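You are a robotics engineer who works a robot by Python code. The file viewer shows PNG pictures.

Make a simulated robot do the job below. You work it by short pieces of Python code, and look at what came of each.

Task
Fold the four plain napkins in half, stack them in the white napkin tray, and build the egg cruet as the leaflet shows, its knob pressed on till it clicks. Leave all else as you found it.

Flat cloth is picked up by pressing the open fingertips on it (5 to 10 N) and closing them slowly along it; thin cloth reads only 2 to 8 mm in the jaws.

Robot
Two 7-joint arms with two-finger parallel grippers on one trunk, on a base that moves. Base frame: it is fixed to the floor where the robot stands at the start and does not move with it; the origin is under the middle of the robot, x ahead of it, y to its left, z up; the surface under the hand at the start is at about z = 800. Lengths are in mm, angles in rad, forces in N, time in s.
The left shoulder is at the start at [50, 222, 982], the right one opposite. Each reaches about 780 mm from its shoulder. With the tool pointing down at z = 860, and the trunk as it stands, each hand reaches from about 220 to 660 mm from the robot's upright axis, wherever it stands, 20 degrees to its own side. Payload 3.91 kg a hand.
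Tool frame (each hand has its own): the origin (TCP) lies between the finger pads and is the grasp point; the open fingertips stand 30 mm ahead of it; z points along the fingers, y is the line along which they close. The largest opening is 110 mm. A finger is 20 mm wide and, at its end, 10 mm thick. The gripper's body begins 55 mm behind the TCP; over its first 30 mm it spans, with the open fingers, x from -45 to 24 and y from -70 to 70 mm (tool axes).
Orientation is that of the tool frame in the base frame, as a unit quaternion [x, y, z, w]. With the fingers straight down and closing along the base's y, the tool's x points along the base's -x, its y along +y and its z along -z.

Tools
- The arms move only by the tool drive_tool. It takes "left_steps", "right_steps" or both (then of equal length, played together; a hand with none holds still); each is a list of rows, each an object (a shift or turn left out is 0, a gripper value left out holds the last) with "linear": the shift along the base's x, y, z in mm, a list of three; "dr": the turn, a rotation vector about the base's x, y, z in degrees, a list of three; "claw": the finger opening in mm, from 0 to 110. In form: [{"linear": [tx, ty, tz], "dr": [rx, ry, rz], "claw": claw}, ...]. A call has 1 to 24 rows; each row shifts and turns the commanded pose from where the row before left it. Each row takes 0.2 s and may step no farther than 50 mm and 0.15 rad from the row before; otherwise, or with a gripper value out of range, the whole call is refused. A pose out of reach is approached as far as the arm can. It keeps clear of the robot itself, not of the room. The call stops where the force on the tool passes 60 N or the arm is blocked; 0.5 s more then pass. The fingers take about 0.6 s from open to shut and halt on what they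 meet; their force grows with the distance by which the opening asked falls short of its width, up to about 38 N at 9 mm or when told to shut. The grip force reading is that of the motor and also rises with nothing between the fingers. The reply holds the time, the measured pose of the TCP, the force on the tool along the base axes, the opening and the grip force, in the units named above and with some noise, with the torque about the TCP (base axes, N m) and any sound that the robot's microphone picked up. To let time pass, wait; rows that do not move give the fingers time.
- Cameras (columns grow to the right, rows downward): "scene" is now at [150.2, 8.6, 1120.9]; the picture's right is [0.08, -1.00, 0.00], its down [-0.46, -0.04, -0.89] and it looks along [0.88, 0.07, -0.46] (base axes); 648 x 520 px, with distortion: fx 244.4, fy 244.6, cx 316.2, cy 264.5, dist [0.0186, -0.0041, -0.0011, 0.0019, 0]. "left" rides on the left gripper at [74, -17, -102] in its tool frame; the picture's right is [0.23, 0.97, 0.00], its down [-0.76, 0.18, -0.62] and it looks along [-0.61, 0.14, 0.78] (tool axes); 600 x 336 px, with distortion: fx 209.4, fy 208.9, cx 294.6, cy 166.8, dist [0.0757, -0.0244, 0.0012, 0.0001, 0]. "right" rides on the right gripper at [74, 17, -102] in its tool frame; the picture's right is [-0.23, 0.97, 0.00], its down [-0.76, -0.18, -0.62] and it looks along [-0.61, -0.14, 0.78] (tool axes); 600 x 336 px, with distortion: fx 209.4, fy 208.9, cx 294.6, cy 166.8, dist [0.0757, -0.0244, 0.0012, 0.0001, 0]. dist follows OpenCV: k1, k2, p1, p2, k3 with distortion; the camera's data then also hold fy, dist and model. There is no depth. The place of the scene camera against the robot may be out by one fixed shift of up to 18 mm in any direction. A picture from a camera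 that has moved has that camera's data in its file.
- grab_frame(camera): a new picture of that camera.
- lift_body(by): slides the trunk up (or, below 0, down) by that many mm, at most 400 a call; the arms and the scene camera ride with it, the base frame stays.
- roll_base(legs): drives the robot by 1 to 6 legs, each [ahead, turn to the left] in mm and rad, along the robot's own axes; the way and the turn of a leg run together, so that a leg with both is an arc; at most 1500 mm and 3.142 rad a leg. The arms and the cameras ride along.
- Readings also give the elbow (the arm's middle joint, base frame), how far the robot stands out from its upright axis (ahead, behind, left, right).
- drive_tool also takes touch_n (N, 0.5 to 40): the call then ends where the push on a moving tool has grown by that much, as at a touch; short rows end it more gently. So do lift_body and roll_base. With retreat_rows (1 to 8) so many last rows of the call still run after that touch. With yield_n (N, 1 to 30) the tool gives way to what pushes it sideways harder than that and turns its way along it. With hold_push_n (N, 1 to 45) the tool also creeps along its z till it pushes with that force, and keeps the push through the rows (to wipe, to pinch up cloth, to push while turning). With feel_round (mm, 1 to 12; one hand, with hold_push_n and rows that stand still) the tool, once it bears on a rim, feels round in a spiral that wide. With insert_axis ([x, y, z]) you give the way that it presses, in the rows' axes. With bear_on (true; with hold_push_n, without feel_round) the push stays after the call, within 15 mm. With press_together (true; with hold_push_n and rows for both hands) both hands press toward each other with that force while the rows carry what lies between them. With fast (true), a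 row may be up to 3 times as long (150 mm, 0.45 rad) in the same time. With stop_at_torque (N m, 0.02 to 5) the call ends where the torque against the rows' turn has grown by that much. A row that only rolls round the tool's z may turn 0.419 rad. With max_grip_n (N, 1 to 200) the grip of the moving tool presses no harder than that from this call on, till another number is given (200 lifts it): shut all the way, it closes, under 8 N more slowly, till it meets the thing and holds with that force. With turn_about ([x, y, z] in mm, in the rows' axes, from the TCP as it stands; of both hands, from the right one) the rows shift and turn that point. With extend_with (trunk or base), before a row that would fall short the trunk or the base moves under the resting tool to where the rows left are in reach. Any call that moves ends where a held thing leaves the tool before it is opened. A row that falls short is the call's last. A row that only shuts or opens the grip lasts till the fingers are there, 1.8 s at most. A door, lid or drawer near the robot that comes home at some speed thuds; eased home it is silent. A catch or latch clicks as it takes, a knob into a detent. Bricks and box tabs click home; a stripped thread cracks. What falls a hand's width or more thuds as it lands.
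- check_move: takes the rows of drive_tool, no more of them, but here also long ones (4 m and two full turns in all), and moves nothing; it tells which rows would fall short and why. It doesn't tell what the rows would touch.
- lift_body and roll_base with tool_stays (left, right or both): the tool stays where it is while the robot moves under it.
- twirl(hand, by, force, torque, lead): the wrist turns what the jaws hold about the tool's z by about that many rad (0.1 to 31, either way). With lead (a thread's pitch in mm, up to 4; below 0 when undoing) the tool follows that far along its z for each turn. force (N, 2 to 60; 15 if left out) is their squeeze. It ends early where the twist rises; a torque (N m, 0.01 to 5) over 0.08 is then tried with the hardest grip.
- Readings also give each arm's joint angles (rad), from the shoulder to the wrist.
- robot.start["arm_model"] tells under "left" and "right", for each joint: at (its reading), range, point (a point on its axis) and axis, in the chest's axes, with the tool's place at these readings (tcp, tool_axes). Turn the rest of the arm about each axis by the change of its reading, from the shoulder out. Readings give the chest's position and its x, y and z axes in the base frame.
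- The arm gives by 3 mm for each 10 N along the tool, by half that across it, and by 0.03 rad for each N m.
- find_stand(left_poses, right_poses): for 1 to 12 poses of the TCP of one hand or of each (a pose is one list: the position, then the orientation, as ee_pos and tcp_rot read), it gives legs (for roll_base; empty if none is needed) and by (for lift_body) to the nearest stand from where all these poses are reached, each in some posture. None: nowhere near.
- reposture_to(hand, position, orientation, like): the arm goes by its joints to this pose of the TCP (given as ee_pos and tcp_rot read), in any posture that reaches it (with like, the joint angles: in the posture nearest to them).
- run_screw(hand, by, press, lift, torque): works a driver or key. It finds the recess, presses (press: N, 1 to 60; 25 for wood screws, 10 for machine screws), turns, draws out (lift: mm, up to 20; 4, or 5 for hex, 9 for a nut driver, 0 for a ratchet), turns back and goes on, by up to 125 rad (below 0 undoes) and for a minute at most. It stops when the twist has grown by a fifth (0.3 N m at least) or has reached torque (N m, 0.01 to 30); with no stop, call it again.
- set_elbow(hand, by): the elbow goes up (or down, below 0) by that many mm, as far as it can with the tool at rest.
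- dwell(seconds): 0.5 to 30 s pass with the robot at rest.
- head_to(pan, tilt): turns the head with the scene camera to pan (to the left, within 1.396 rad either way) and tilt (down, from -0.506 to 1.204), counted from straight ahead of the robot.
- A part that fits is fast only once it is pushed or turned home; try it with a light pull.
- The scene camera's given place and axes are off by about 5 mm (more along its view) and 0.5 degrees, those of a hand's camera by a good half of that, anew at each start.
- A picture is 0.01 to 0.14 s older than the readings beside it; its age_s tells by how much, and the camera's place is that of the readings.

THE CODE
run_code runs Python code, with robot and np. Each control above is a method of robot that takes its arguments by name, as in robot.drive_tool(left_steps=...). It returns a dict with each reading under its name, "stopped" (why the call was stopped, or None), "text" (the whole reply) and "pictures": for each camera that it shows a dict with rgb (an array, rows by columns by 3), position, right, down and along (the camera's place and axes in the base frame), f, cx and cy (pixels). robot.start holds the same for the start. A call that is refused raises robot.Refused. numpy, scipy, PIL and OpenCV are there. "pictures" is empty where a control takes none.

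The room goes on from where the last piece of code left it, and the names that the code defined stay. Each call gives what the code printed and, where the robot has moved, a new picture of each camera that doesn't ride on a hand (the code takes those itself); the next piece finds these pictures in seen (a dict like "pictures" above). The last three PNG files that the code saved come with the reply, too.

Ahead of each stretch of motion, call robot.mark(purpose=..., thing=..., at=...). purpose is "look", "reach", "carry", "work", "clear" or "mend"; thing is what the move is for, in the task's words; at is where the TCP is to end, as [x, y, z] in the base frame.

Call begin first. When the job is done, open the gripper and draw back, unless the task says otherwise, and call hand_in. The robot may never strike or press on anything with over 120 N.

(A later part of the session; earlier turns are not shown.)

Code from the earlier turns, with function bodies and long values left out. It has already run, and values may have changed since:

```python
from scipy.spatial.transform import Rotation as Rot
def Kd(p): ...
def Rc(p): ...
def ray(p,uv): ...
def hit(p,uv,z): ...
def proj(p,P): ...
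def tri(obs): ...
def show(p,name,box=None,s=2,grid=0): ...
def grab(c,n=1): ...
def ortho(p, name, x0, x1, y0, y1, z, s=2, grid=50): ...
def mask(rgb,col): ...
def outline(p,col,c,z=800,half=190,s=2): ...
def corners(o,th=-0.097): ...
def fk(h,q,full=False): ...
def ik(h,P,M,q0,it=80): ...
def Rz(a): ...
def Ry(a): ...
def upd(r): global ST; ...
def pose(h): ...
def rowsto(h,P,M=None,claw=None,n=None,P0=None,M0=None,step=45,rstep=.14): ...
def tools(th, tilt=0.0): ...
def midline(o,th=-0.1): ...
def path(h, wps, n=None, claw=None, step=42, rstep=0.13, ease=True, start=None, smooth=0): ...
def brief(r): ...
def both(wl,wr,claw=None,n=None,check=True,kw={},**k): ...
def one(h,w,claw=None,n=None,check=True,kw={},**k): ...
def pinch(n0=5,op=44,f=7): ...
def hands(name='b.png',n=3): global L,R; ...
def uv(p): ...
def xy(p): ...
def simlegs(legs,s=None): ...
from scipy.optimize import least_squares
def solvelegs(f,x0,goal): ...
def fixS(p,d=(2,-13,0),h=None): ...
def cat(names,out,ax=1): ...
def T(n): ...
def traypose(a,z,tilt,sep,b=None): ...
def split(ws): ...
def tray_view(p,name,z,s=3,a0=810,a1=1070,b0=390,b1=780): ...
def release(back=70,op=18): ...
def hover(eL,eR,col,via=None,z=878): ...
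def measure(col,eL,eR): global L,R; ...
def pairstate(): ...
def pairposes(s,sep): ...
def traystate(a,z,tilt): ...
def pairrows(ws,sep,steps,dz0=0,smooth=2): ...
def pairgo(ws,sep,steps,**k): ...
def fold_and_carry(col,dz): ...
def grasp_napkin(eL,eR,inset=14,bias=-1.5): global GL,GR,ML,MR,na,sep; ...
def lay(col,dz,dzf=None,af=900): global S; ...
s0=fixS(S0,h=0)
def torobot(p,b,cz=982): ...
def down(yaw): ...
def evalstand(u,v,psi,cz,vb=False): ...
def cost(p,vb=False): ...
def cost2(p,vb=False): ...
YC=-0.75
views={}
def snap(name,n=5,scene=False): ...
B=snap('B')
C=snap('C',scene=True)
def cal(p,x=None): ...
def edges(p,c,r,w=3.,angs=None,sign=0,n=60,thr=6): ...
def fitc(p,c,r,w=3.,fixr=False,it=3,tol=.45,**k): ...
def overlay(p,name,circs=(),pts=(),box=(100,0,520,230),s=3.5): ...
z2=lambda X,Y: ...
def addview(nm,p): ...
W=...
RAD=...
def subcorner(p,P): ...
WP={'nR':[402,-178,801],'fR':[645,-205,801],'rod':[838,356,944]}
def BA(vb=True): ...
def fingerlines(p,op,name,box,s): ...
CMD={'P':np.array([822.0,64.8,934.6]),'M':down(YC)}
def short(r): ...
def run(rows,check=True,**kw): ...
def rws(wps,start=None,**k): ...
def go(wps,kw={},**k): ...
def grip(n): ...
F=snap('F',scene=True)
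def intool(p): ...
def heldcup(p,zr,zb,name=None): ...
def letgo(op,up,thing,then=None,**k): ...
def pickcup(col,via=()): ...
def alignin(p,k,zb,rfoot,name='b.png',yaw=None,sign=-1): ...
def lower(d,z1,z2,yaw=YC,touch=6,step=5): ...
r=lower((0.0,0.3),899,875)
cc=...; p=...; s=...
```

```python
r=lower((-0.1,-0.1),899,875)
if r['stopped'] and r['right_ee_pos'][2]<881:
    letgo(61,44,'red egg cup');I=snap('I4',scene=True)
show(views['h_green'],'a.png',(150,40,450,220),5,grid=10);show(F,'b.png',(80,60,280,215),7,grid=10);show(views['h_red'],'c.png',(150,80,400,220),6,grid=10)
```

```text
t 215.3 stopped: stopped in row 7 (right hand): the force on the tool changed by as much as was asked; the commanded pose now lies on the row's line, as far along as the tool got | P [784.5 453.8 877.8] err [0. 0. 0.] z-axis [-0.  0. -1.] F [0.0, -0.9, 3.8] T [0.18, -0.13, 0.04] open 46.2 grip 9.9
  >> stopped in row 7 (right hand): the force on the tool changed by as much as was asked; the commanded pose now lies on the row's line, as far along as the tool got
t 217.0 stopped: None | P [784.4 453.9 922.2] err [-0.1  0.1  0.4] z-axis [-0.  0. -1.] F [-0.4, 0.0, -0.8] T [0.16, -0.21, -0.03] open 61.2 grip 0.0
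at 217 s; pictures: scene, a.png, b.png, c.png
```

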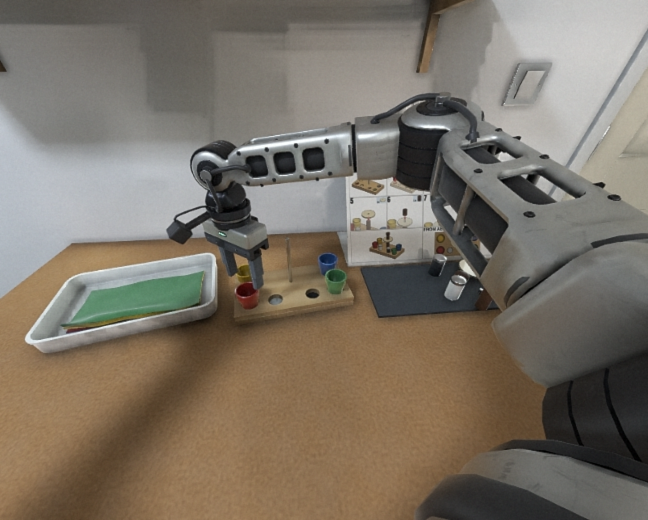

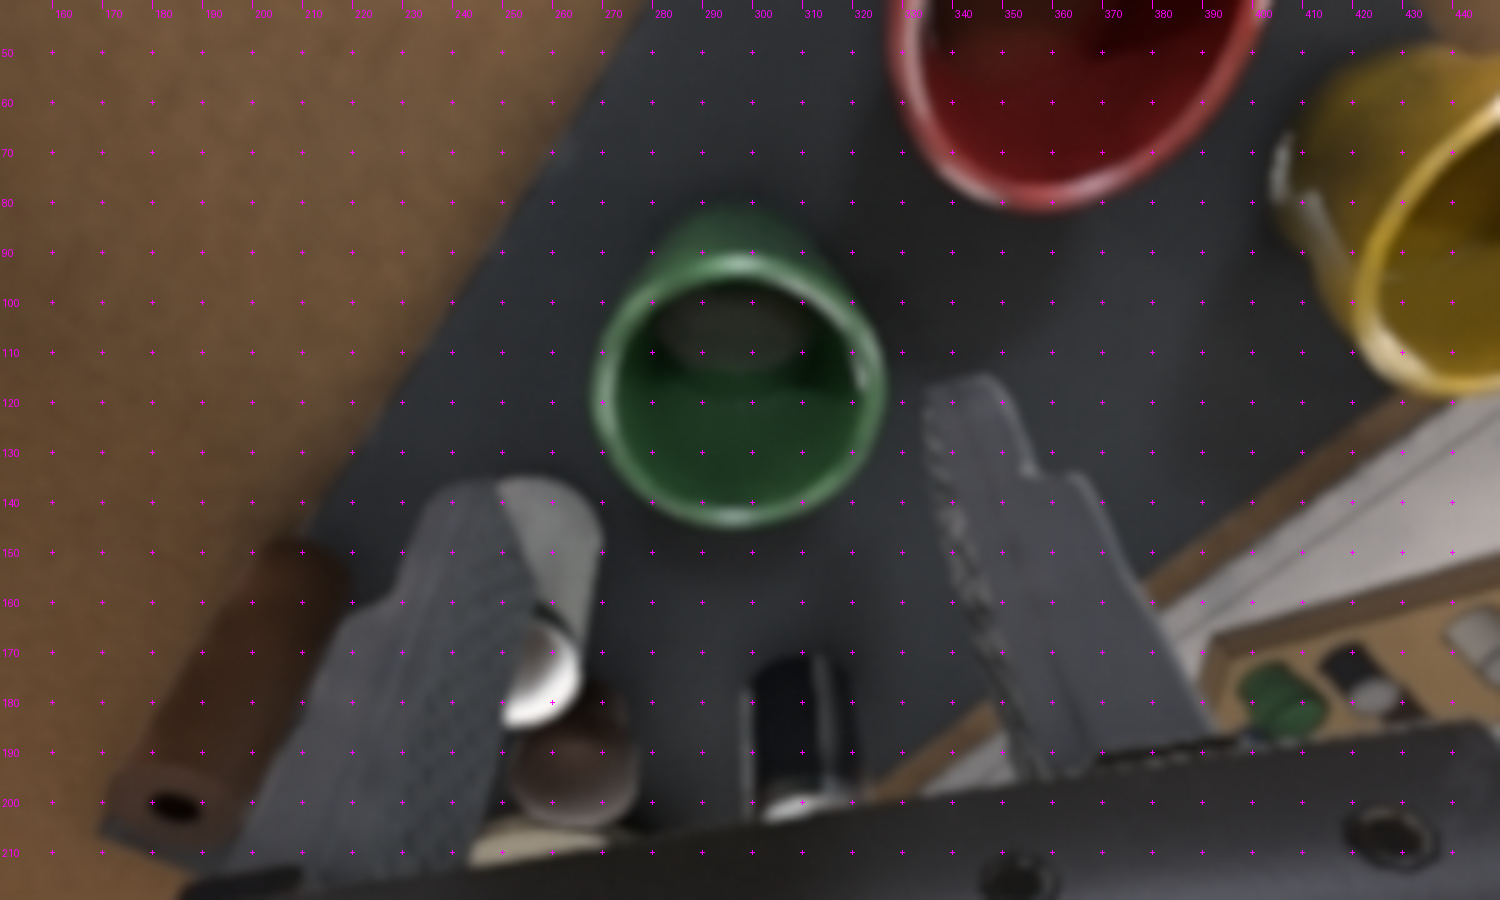

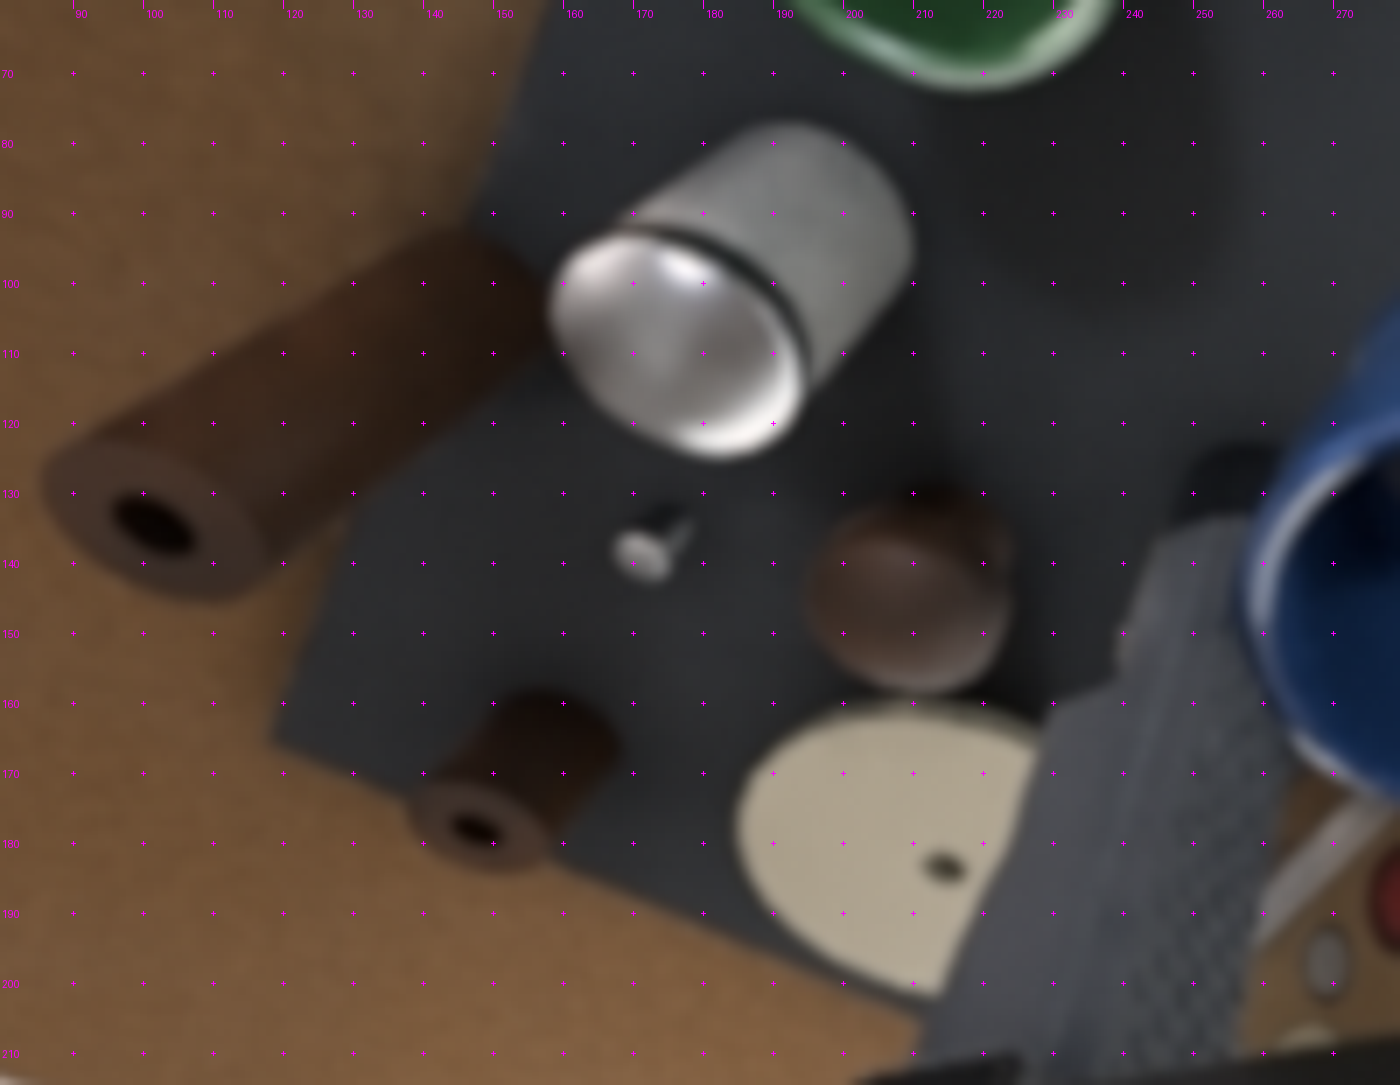

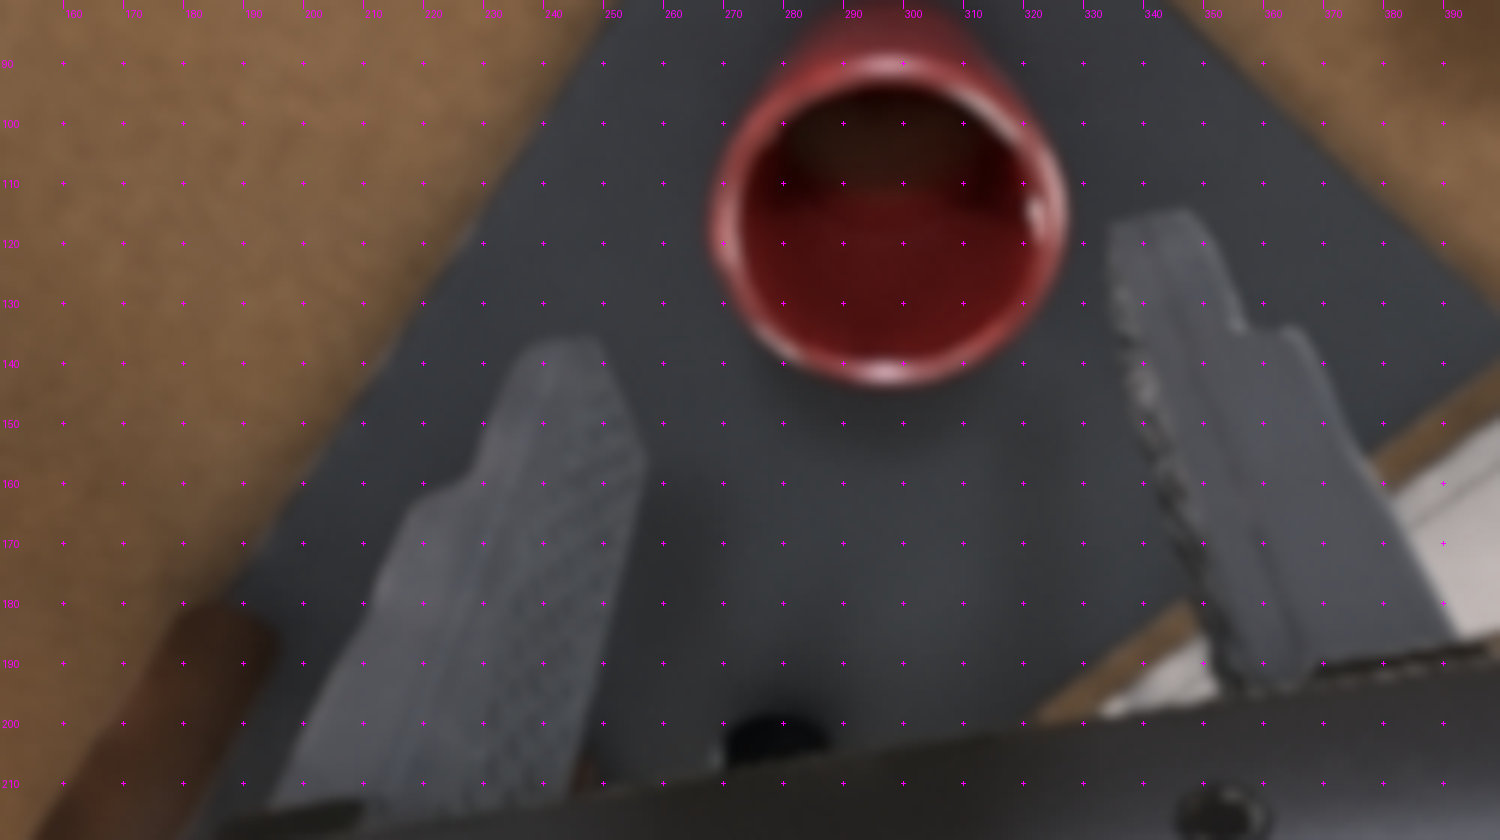

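```python
cF,cC,cB,cG=cal(F),cal(C),cal(B),cal(views['h_green'])
# scene camera offset from the sockets and the rod
Sx=views['F_s'];SO={}
for k in('s_red','s_yellow','s_salt','s_pepper','s_green','s_blue'):
    c,r,E,e=fitc(fixS(Sx,h=.423),W[k],RAD[k],w=6,sign=1,tol=1.2);SO[k]=E;print(k,c-W[k],round(r,1),len(E))
def calS(p,x=None):
    x=SC if x is None else x;q=dict(p);q['position']=p['position']+x[:3];D=Rot.from_rotvec(x[3:6]).as_matrix()
    for k in('right','down','along'):q[k]=D@p[k]
    return q
z6=lambda X,Y:(340+X/6-.5,160+Y/6-.5)
def f(x):
    q=calS(Sx,x);o=[(x[:3]-Rz(.423)@[2,-13,0])/5,x[3:6]/.008]
    for k,E in SO.items():o.append((np.linalg.norm(hit(q,E,W[k][2])[:,:2]-W[k][:2],axis=1)-RAD[k])/1.5)
    for k,u in(('c_green',z6(516,729)),('c_red',z6(329,740)),('c_yellow',z6(208,616))):o.append((proj(q,W[k]+[0,0,1])-u)/.3)
    return np.concatenate(o)
SC=least_squares(f,np.r_[Rz(.423)@[2,-13,0],0,0,0],loss='soft_l1').x;print('scene',SC[:3],np.degrees(SC[3:]));sx=calS(Sx)
Q={}
Q['long']=tri([(cF,(101.5,134.3)),(cG,(184.7,201)),(cC,z2(14,524)),(sx,z6(936,727))])
Q['salt']=tri([(cF,(176,109)),(cB,z2(231,746)),(cC,z2(281,428)),(sx,z6(714,713))])
Q['knob']=tri([(cF,(209.5,146)),(cG,(264.5,194)),(cC,z2(396,547))])
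Q['disc']=tri([(cF,(214.3,183.5)),(sx,z6(820,647)),(s0,(373.1,252.5))])
Q['short']=tri([(cF,(147.5,178)),(cC,z2(174,662)),(sx,z6(1029,735))])
Q['pepper']=tri([(cC,z2(560,588)),(sx,z6(603,586)),(cal(views['R7']),(485.3,176.5))])
for k,v in Q.items():print(k,v)
print(fitc(cF,Q['salt'][0],14.5,sign=-1)[:2],fitc(cF,Q['long'][0],12,thr=2)[:2],fitc(cF,Q['long'][0],4,w=2,sign=1,thr=2)[:2],fitc(cF,Q['disc'][0],38,w=4,sign=-1)[:2])
```

```text
s_red [6.64 0.49 0.  ] 19.0 60
s_yellow [ 6.93 -0.22  0.  ] 19.2 60
s_salt [ 6.12 -0.07  0.  ] 16.3 60
s_pepper [ 5.78 -0.16  0.  ] 15.8 60
s_green [ 5.48 -0.95  0.  ] 19.3 60
s_blue [ 6.29 -1.13  0.  ] 19.2 60
scene [  3.64 -12.36  -0.79] [0.01 0.14 0.19]
long (array([698.73, -48.98, 881.27]), [array([-0.4,  0.3]), array([-0.2, -0.1]), array([0.2, 0.2]), array([-0.3,  0.1])])
salt (array([739.75,  -3.57, 857.67]), [array([ 0.3, -0.5]), array([-0.6,  1.5]), array([0.5, 0.2]), array([-0.5,  0.8])])
knob (array([778.23, -49.37, 829.79]), [array([-0.2, -0.3]), array([ 0.2, -0.3]), array([0. , 0.7])])
disc (array([ 807.4 , -117.14,  822.61]), [array([-0.2,  1. ]), array([ 0.3, -0.4]), array([-0.6,  0.7])])
short (array([ 729.56, -139.11,  835.7 ]), [array([-0.2,  0.1]), array([ 0.3, -0.1]), array([ 0., -0.])])
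pepper (array([825.74, -14.6 , 855.98]), [array([-1.2,  0.8]), array([-0.2, -0.4]), array([-0.5, -0.8])])
(array([740.23,  -4.73, 857.67]), np.float64(15.259632616116352)) (array([699.14, -48.61, 881.27]), np.float64(11.789353548976427)) (array([698.99, -48.83, 881.27]), np.float64(4.176477507119689)) (array([ 807.21, -115.43,  822.61]), np.float64(40.223186855834214))
at 217 s; pictures: none, as the robot has not moved
```

```python
YS=-1.0;c=np.array([740,-4.3,857.5])
robot.mark(purpose="reach",thing="salt shaker",at=[c[0],c[1],872])
go([((755,370,932),down(-0.8)),((742,60,935),down(YS)),((c[0],c[1],915),None)],step=40,smooth=1,claw=42)
p=snap('h_salt');cc,r,E,e=fitc(cal(p),c,15,w=2.5,sign=-1);print(cc,r,len(E),e)
c2,r2,E2,e2=fitc(cal(p),[c[0],c[1],806],15,w=2.5,sign=-1,angs=np.radians(np.r_[110:251:5])+YS,fixr=True);print(c2,len(E2),e2)
overlay(cal(p),'a.png',pts=list(E)+list(E2),box=(150,40,450,220),s=5)
```

```text
t 220.1 stopped: None | P [739.7  -4.7 914.8] err [-0.3 -0.4 -0.2] z-axis [ 0. -0. -1.] F [-1.2, 0.4, 0.8] T [0.09, -0.11, 0.05] open 43.0 grip 0.1
[740.36  -5.24 857.5 ] 15.208746954887893 59 0.13974854144987578
[740.24  -4.91 806.  ] 29 0.08475567322491849
at 220 s; pictures: scene, a.png
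```

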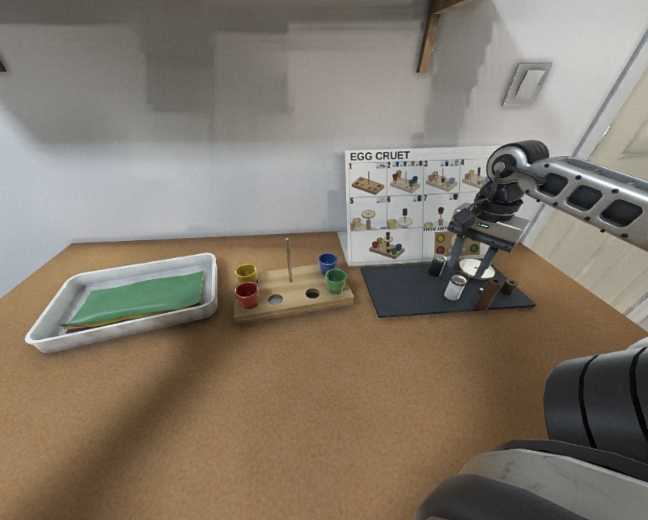

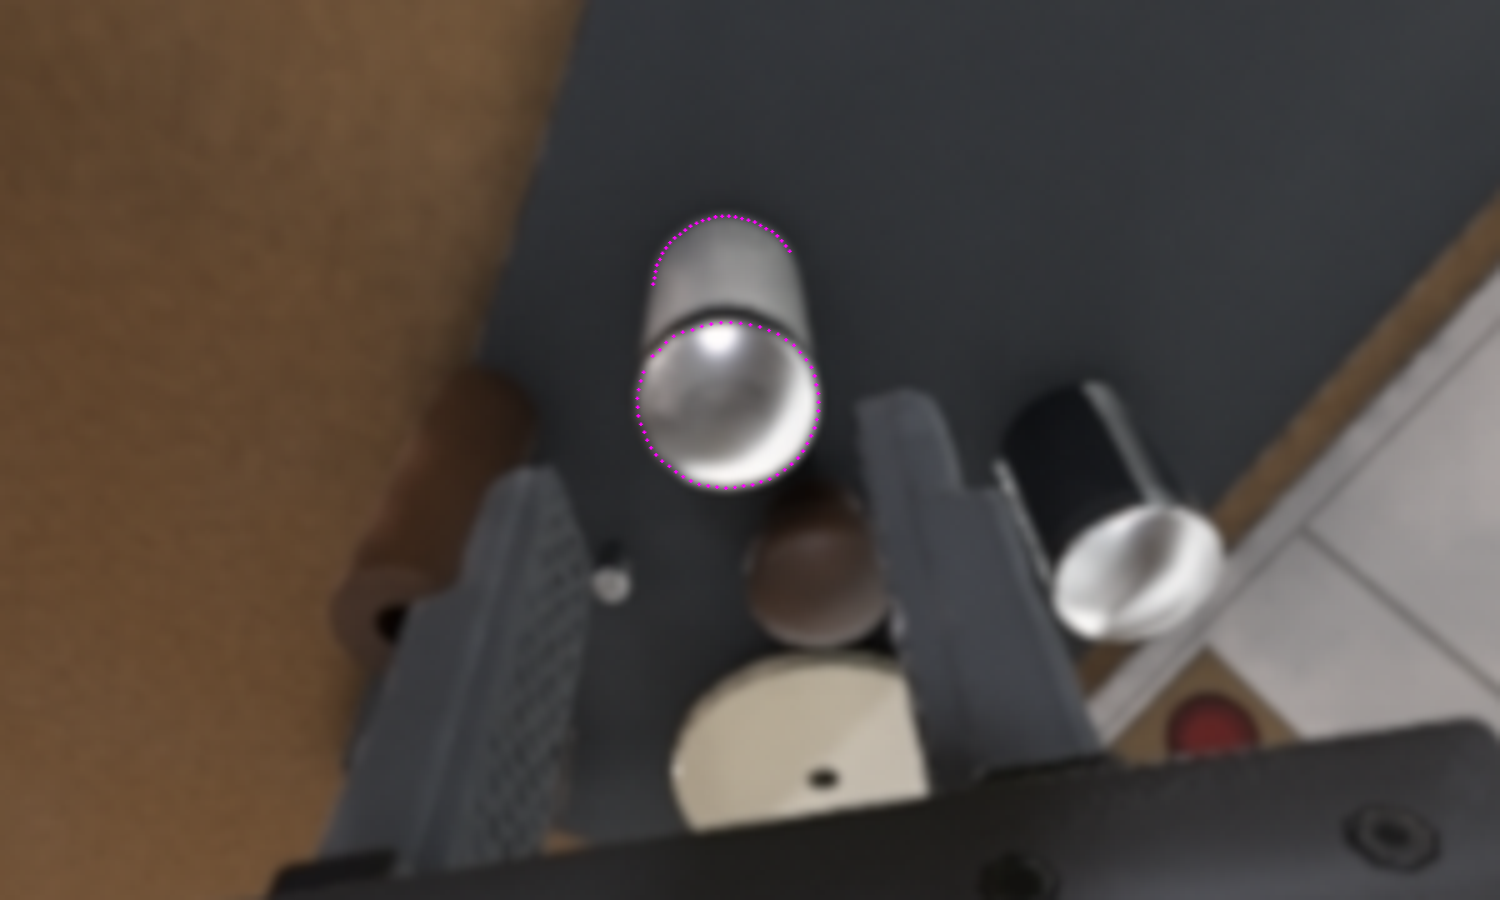

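```python
def ydir(yaw): return np.array([-np.sin(yaw),np.cos(yaw),0])
cc=np.array([740.3,-5,0])+1.0*ydir(YS)
go([((cc[0],cc[1],900),None),((cc[0],cc[1],870),None)],step=16)
r=grip(14);assert 26<r['right_opening']<32;zb=806-r['right_ee_pos'][2]
s=W['s_salt'];robot.mark(purpose="carry",thing="salt shaker",at=[s[0],s[1],878])
go([((cc[0],cc[1],925),None),((cc[0]+3,cc[1]+50,950),None),((750,320,953),None),((s[0]-14,s[1]-16,938),None),((s[0]+.8,s[1]+.2,920),None),((s[0]+.8,s[1]+.2,905),None)],step=30,smooth=1)
p=snap('o_salt',scene=True);alignin(p,'s_salt',zb,15.0);show(views['o_salt_s'],'c.png',(200,180,360,330),6)
```

```text
t 221.2 stopped: None | P [741.3  -4.3 870. ] err [0.2 0.2 0. ] z-axis [-0. -0. -1.] F [0.4, -0.6, 1.7] T [0.28, -0.02, 0.08] open 43.0 grip 0.0
t 222.9 stopped: None | P [741.4  -4.3 870.1] err [0.3 0.2 0.1] z-axis [ 0. -0. -1.] F [0.3, -0.6, 1.6] T [0.2, -0.08, 0.07] open 29.3 grip 11.3
t 227.1 stopped: None | P [783.9 401.2 905. ] err [-0.4  0.5  0. ] z-axis [ 0. -0. -1.] F [-0.4, 0.1, 1.2] T [0.11, -0.06, 0.06] open 29.3 grip 11.6
socket [  0.15  -1.57 -77.16] 25 0.15 model [  0.26  -0.78 -77.16] | foot [ -0.18  -1.64 -64.1 ] 29 0.13
at 227 s; pictures: scene, b.png, c.png
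```

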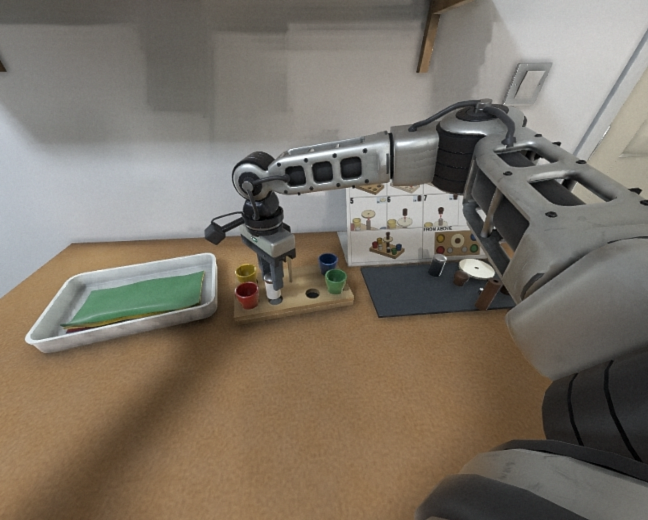

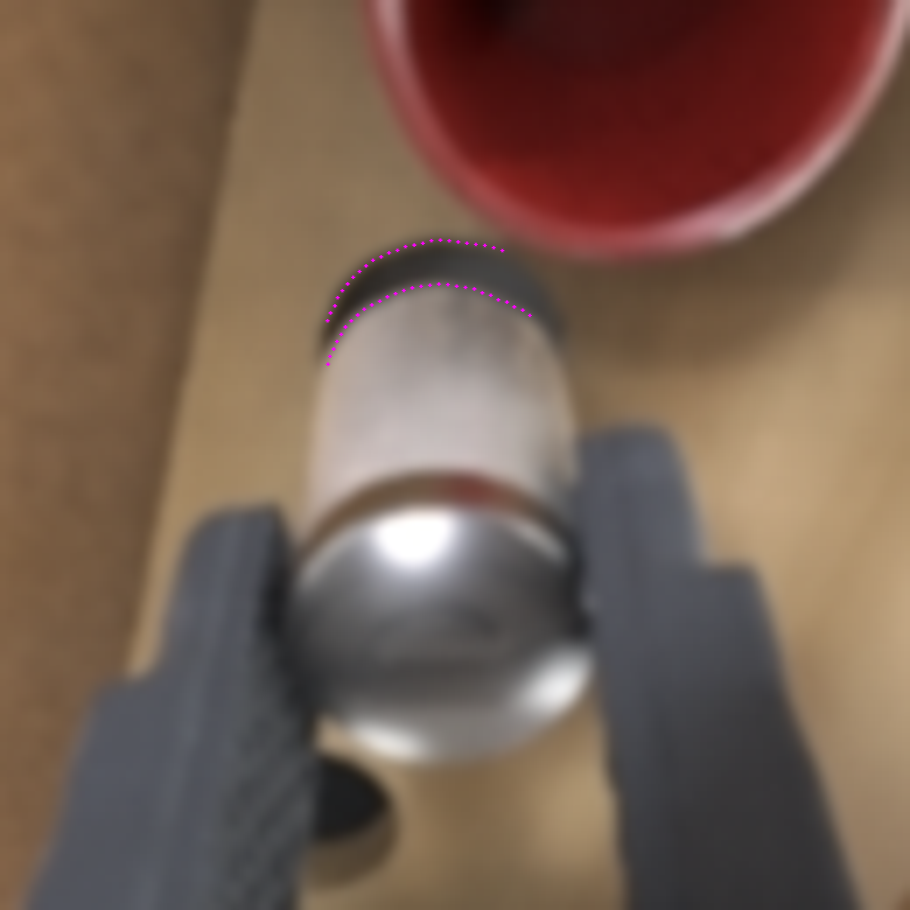

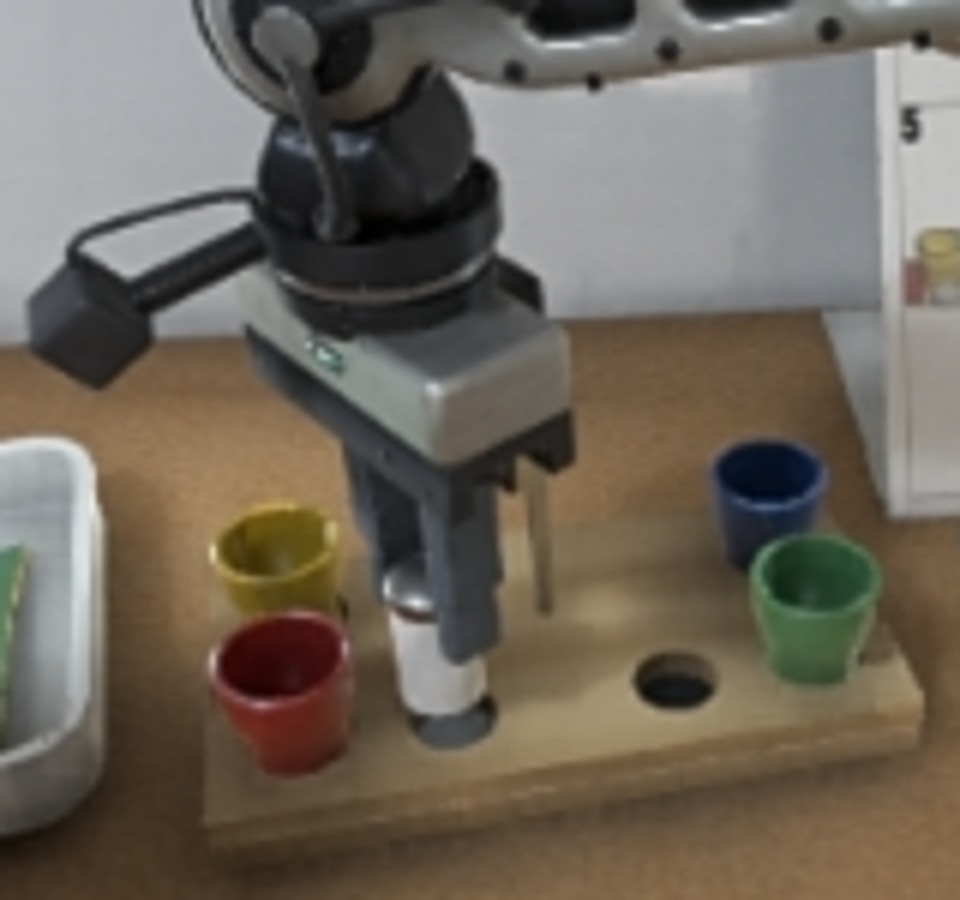

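```python
r=lower((0.0,0.05),898,874,yaw=YS)
if r['stopped'] and r['right_ee_pos'][2]<881:
    letgo(42,46,'salt shaker');I=snap('I5')
    c=fitc(cal(views['h_salt']),hit(cal(views['h_salt']),(376.9,154.1),857.5),15,w=2.5,sign=-1)[0];print('pepper',c)
    YP=-1.75
    robot.mark(purpose="reach",thing="pepper shaker",at=[c[0],c[1],870])
    go([((765,340,930),down(-1.1)),((815,50,930),down(YP)),((c[0],c[1],915),None)],step=40,smooth=1)
    p=snap('h_pepper');cc,r,E,e=fitc(cal(p),c,15,w=2.5,sign=-1);print(cc,r,len(E),e)
    overlay(cal(p),'b.png',pts=list(E),box=(150,40,450,220),s=5);show(I,'a.png',(150,0,450,200),4)
```

```text
t 229.2 stopped: stopped in row 7 (right hand): the force on the tool changed by as much as was asked; the commanded pose now lies on the row's line, as far along as the tool got | P [784.  401.2 877.9] err [0. 0. 0.] z-axis [ 0. -0. -1.] F [-1.2, -1.0, 3.9] T [0.13, -0.3, 0.06] open 29.3 grip 11.1
  >> stopped in row 7 (right hand): the force on the tool changed by as much as was asked; the commanded pose now lies on the row's line, as far along as the tool got
t 230.8 stopped: None | P [783.9 401.  924.4] err [-0.1 -0.2  0.5] z-axis [ 0. -0. -1.] F [0.7, -0.6, -0.2] T [0.03, 0.12, 0.01] open 42.3 grip 0.1
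pepper [824.63 -12.8  857.5 ]
t 233.8 stopped: None | P [823.8 -13.  915. ] err [-0.8 -0.2  0. ] z-axis [-0. -0. -1.] F [-0.9, 1.1, 1.2] T [-0.08, -0.12, 0.09] open 42.3 grip 0.0
[823.08 -12.04 857.5 ] 15.313001438362944 54 0.13019479332397704
at 234 s; pictures: scene, b.png, a.png
```

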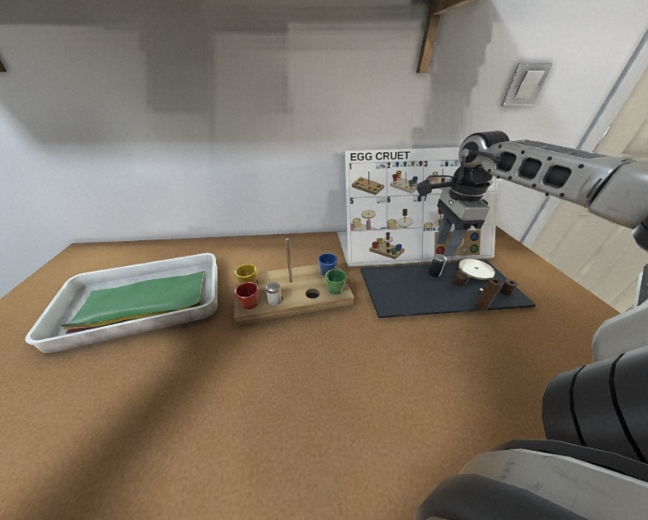

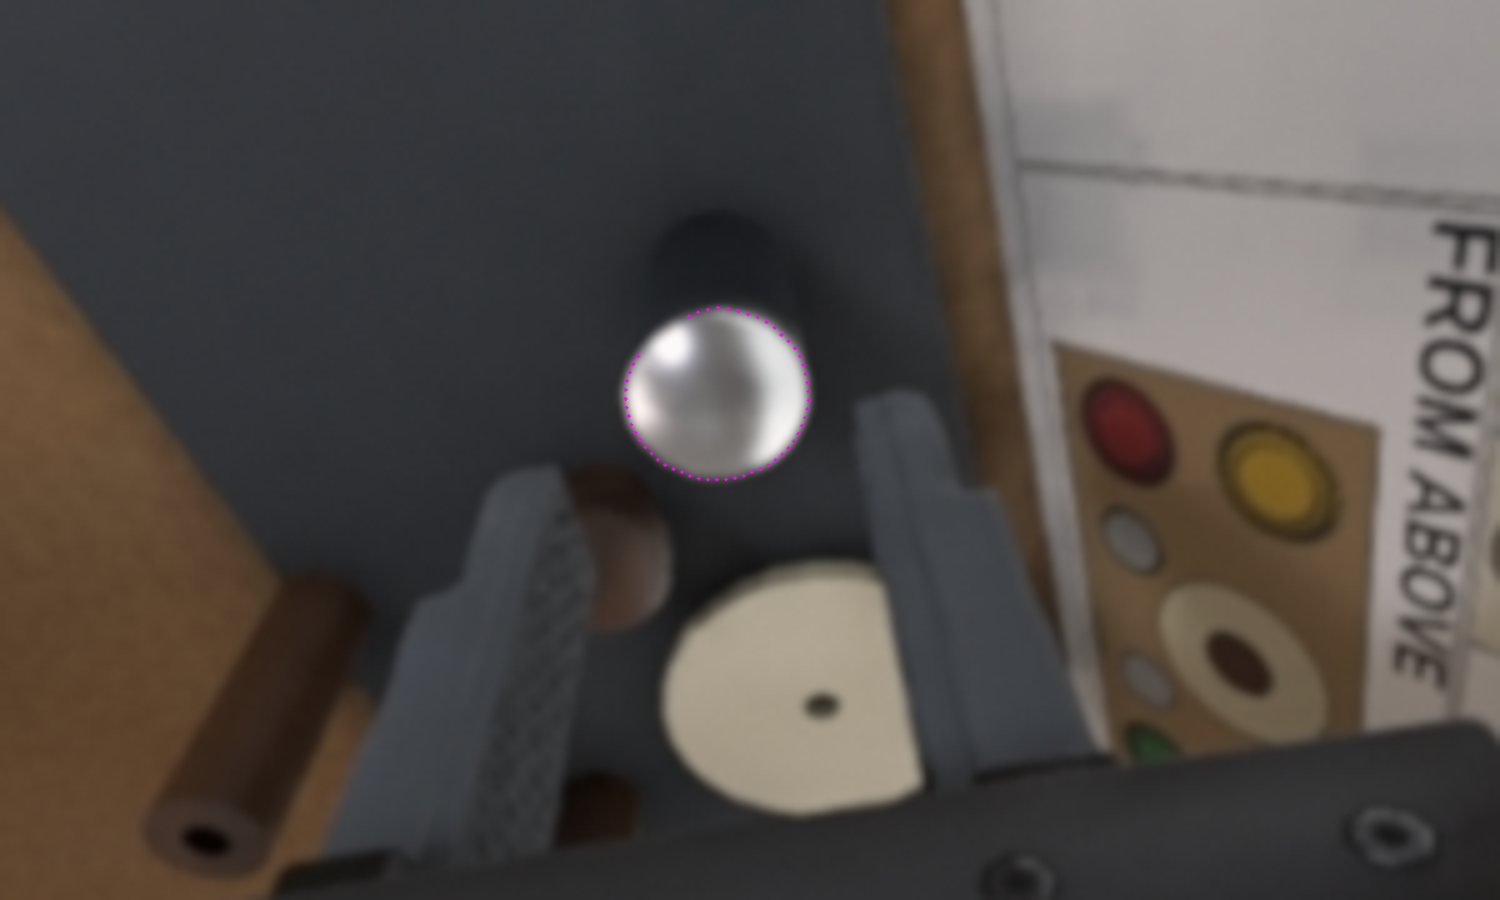

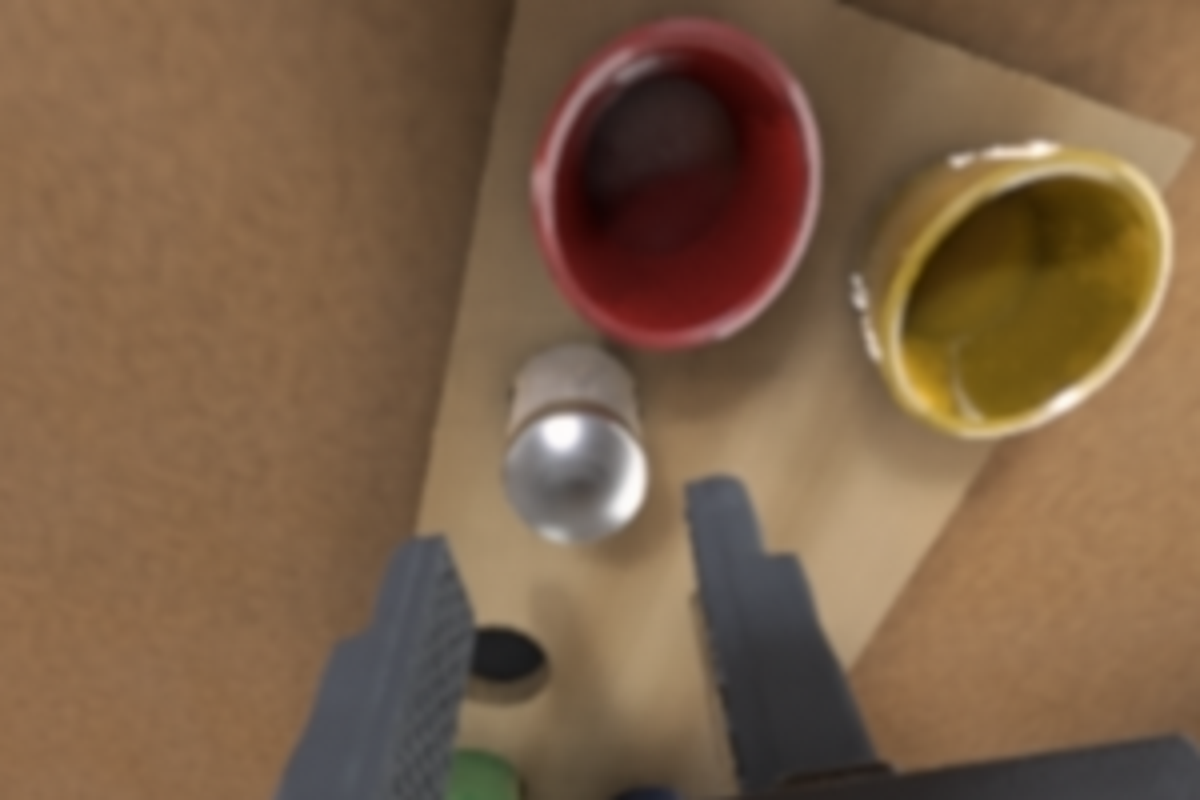

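```python
cc=np.array([823.1,-12.0,0])+1.3*ydir(YP)
go([((cc[0],cc[1],900),None),((cc[0],cc[1],870),None)],step=16)
r=grip(14);assert 26<r['right_opening']<32;zb=806-r['right_ee_pos'][2]
s=W['s_pepper'];robot.mark(purpose="carry",thing="pepper shaker",at=[s[0],s[1],878])
go([((cc[0],cc[1],920),None),((cc[0]-6,cc[1]+50,950),None),((s[0],s[1]-25,953),None),((s[0]+1.2,s[1],938),None),((s[0]+1.2,s[1],905),None)],step=28,smooth=1)
p=snap('o_pepper',scene=True);alignin(p,'s_pepper',zb,15.0,sign=0);show(views['o_pepper_s'],'c.png',(220,180,380,330),6);show(p,'a.png',(150,0,520,200),4)
```

```text
t 234.9 stopped: None | P [824.  -11.7 869.9] err [-0.4  0.5 -0.1] z-axis [-0. -0. -1.] F [-0.2, 0.5, 1.9] T [0.07, -0.12, 0.17] open 42.3 grip 0.0
t 236.6 stopped: None | P [824.  -11.9 870. ] err [-0.4  0.3  0. ] z-axis [-0. -0. -1.] F [-0.3, 0.5, 1.8] T [0.08, -0.13, 0.17] open 29.3 grip 11.2
t 240.5 stopped: None | P [788.9 316.3 904.5] err [ 0.3 -0.1 -0.5] z-axis [ 0.  0. -1.] F [-1.1, -0.4, 2.0] T [0.13, -0.04, 0.07] open 29.3 grip 11.7
socket [  0.47  -1.65 -76.66] 29 0.08 model [  0.42  -1.49 -76.66] | foot [  0.15  -1.31 -64.  ] 29 0.13
at 240 s; pictures: scene, b.png, c.png, a.png
```

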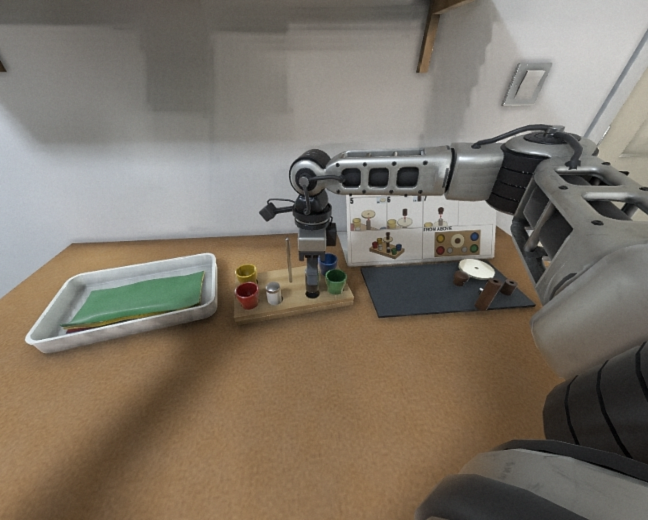

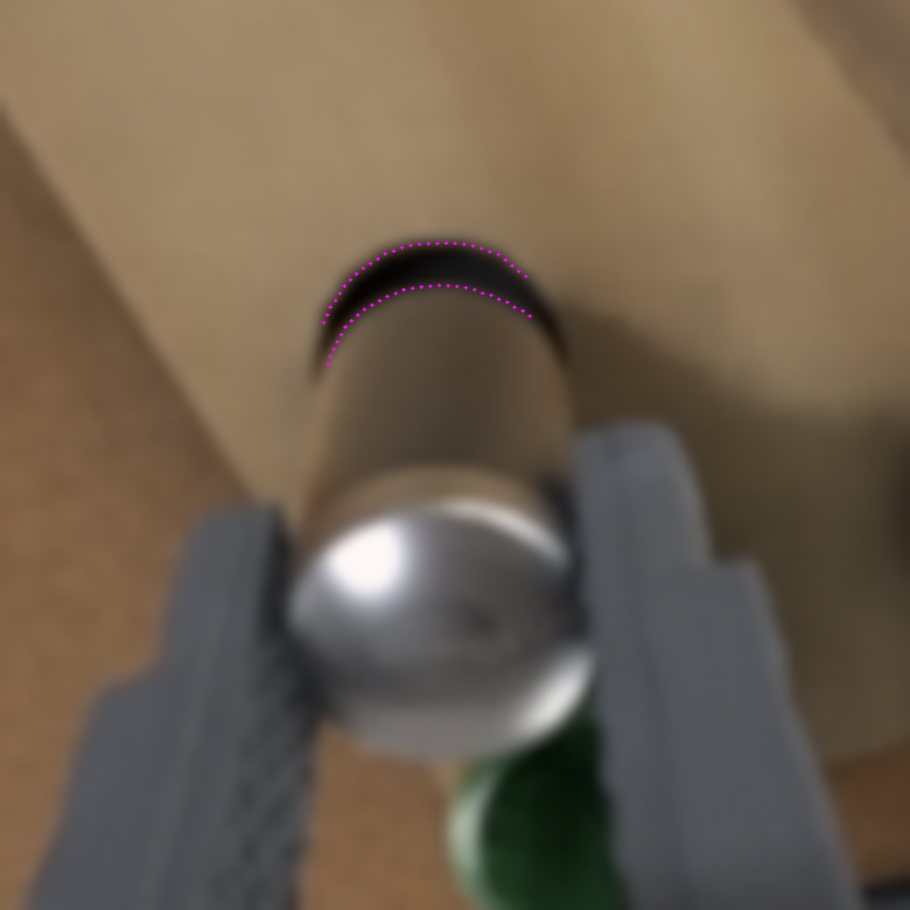

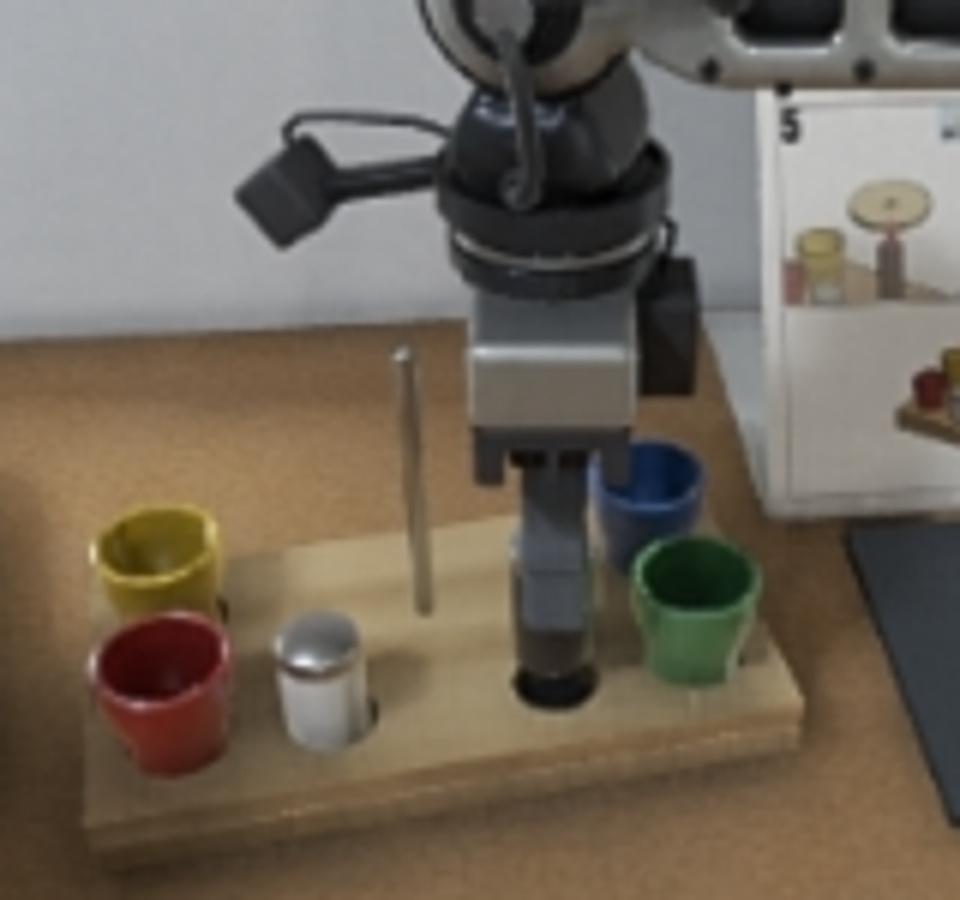

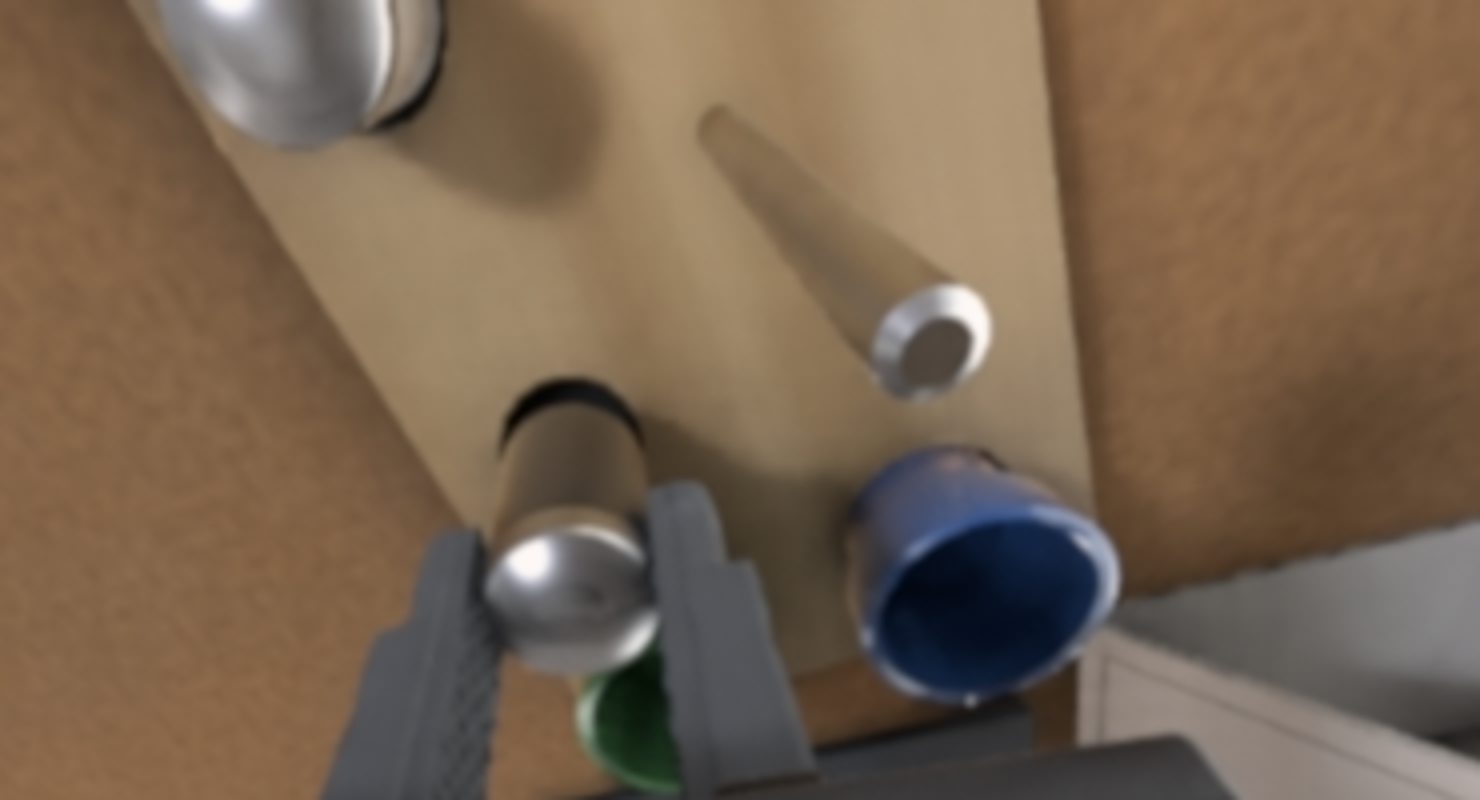

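```python
r=lower((0.0,-0.3),898,874,yaw=YP)
J=snap('J')
if r['stopped'] and r['right_ee_pos'][2]<881:
    letgo(40,48,'pepper shaker');K=snap('K',scene=True)
    pts={}
    for nm in('o_pepper','J','K','B'):
        q=cal(views[nm]);u=proj(q,WP['rod']);print(nm,u)
        b=(int(u[0])-25,int(u[1])-25,int(u[0])+25,int(u[1])+25);overlay(q,T(nm),circs=[(WP['rod'],2)],box=b,s=8)
    cat([T(n) for n in('o_pepper','J','K','B')],'a.png');show(K,'b.png',(150,0,520,200),4)
```

```text
t 242.8 stopped: stopped in row 7 (right hand): the force on the tool changed by as much as was asked; the commanded pose now lies on the row's line, as far along as the tool got | P [788.7 316.4 877.9] err [0. 0. 0.] z-axis [ 0.  0. -1.] F [-0.2, 0.0, 2.2] T [0.02, -0.2, 0.21] open 29.3 grip 11.0
  >> stopped in row 7 (right hand): the force on the tool changed by as much as was asked; the commanded pose now lies on the row's line, as far along as the tool got
t 244.2 stopped: None | P [788.5 316.2 925.7] err [-0.2 -0.2 -0.2] z-axis [ 0.  0. -1.] F [-0.2, 0.1, -0.6] T [0.01, 0.08, -0.16] open 40.2 grip 0.0
o_pepper [385.32  86.91]
J [434.76 131.63]
K [366.73  67.03]
B [398.69  72.39]
at 244 s; pictures: scene, a.png, b.png
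```

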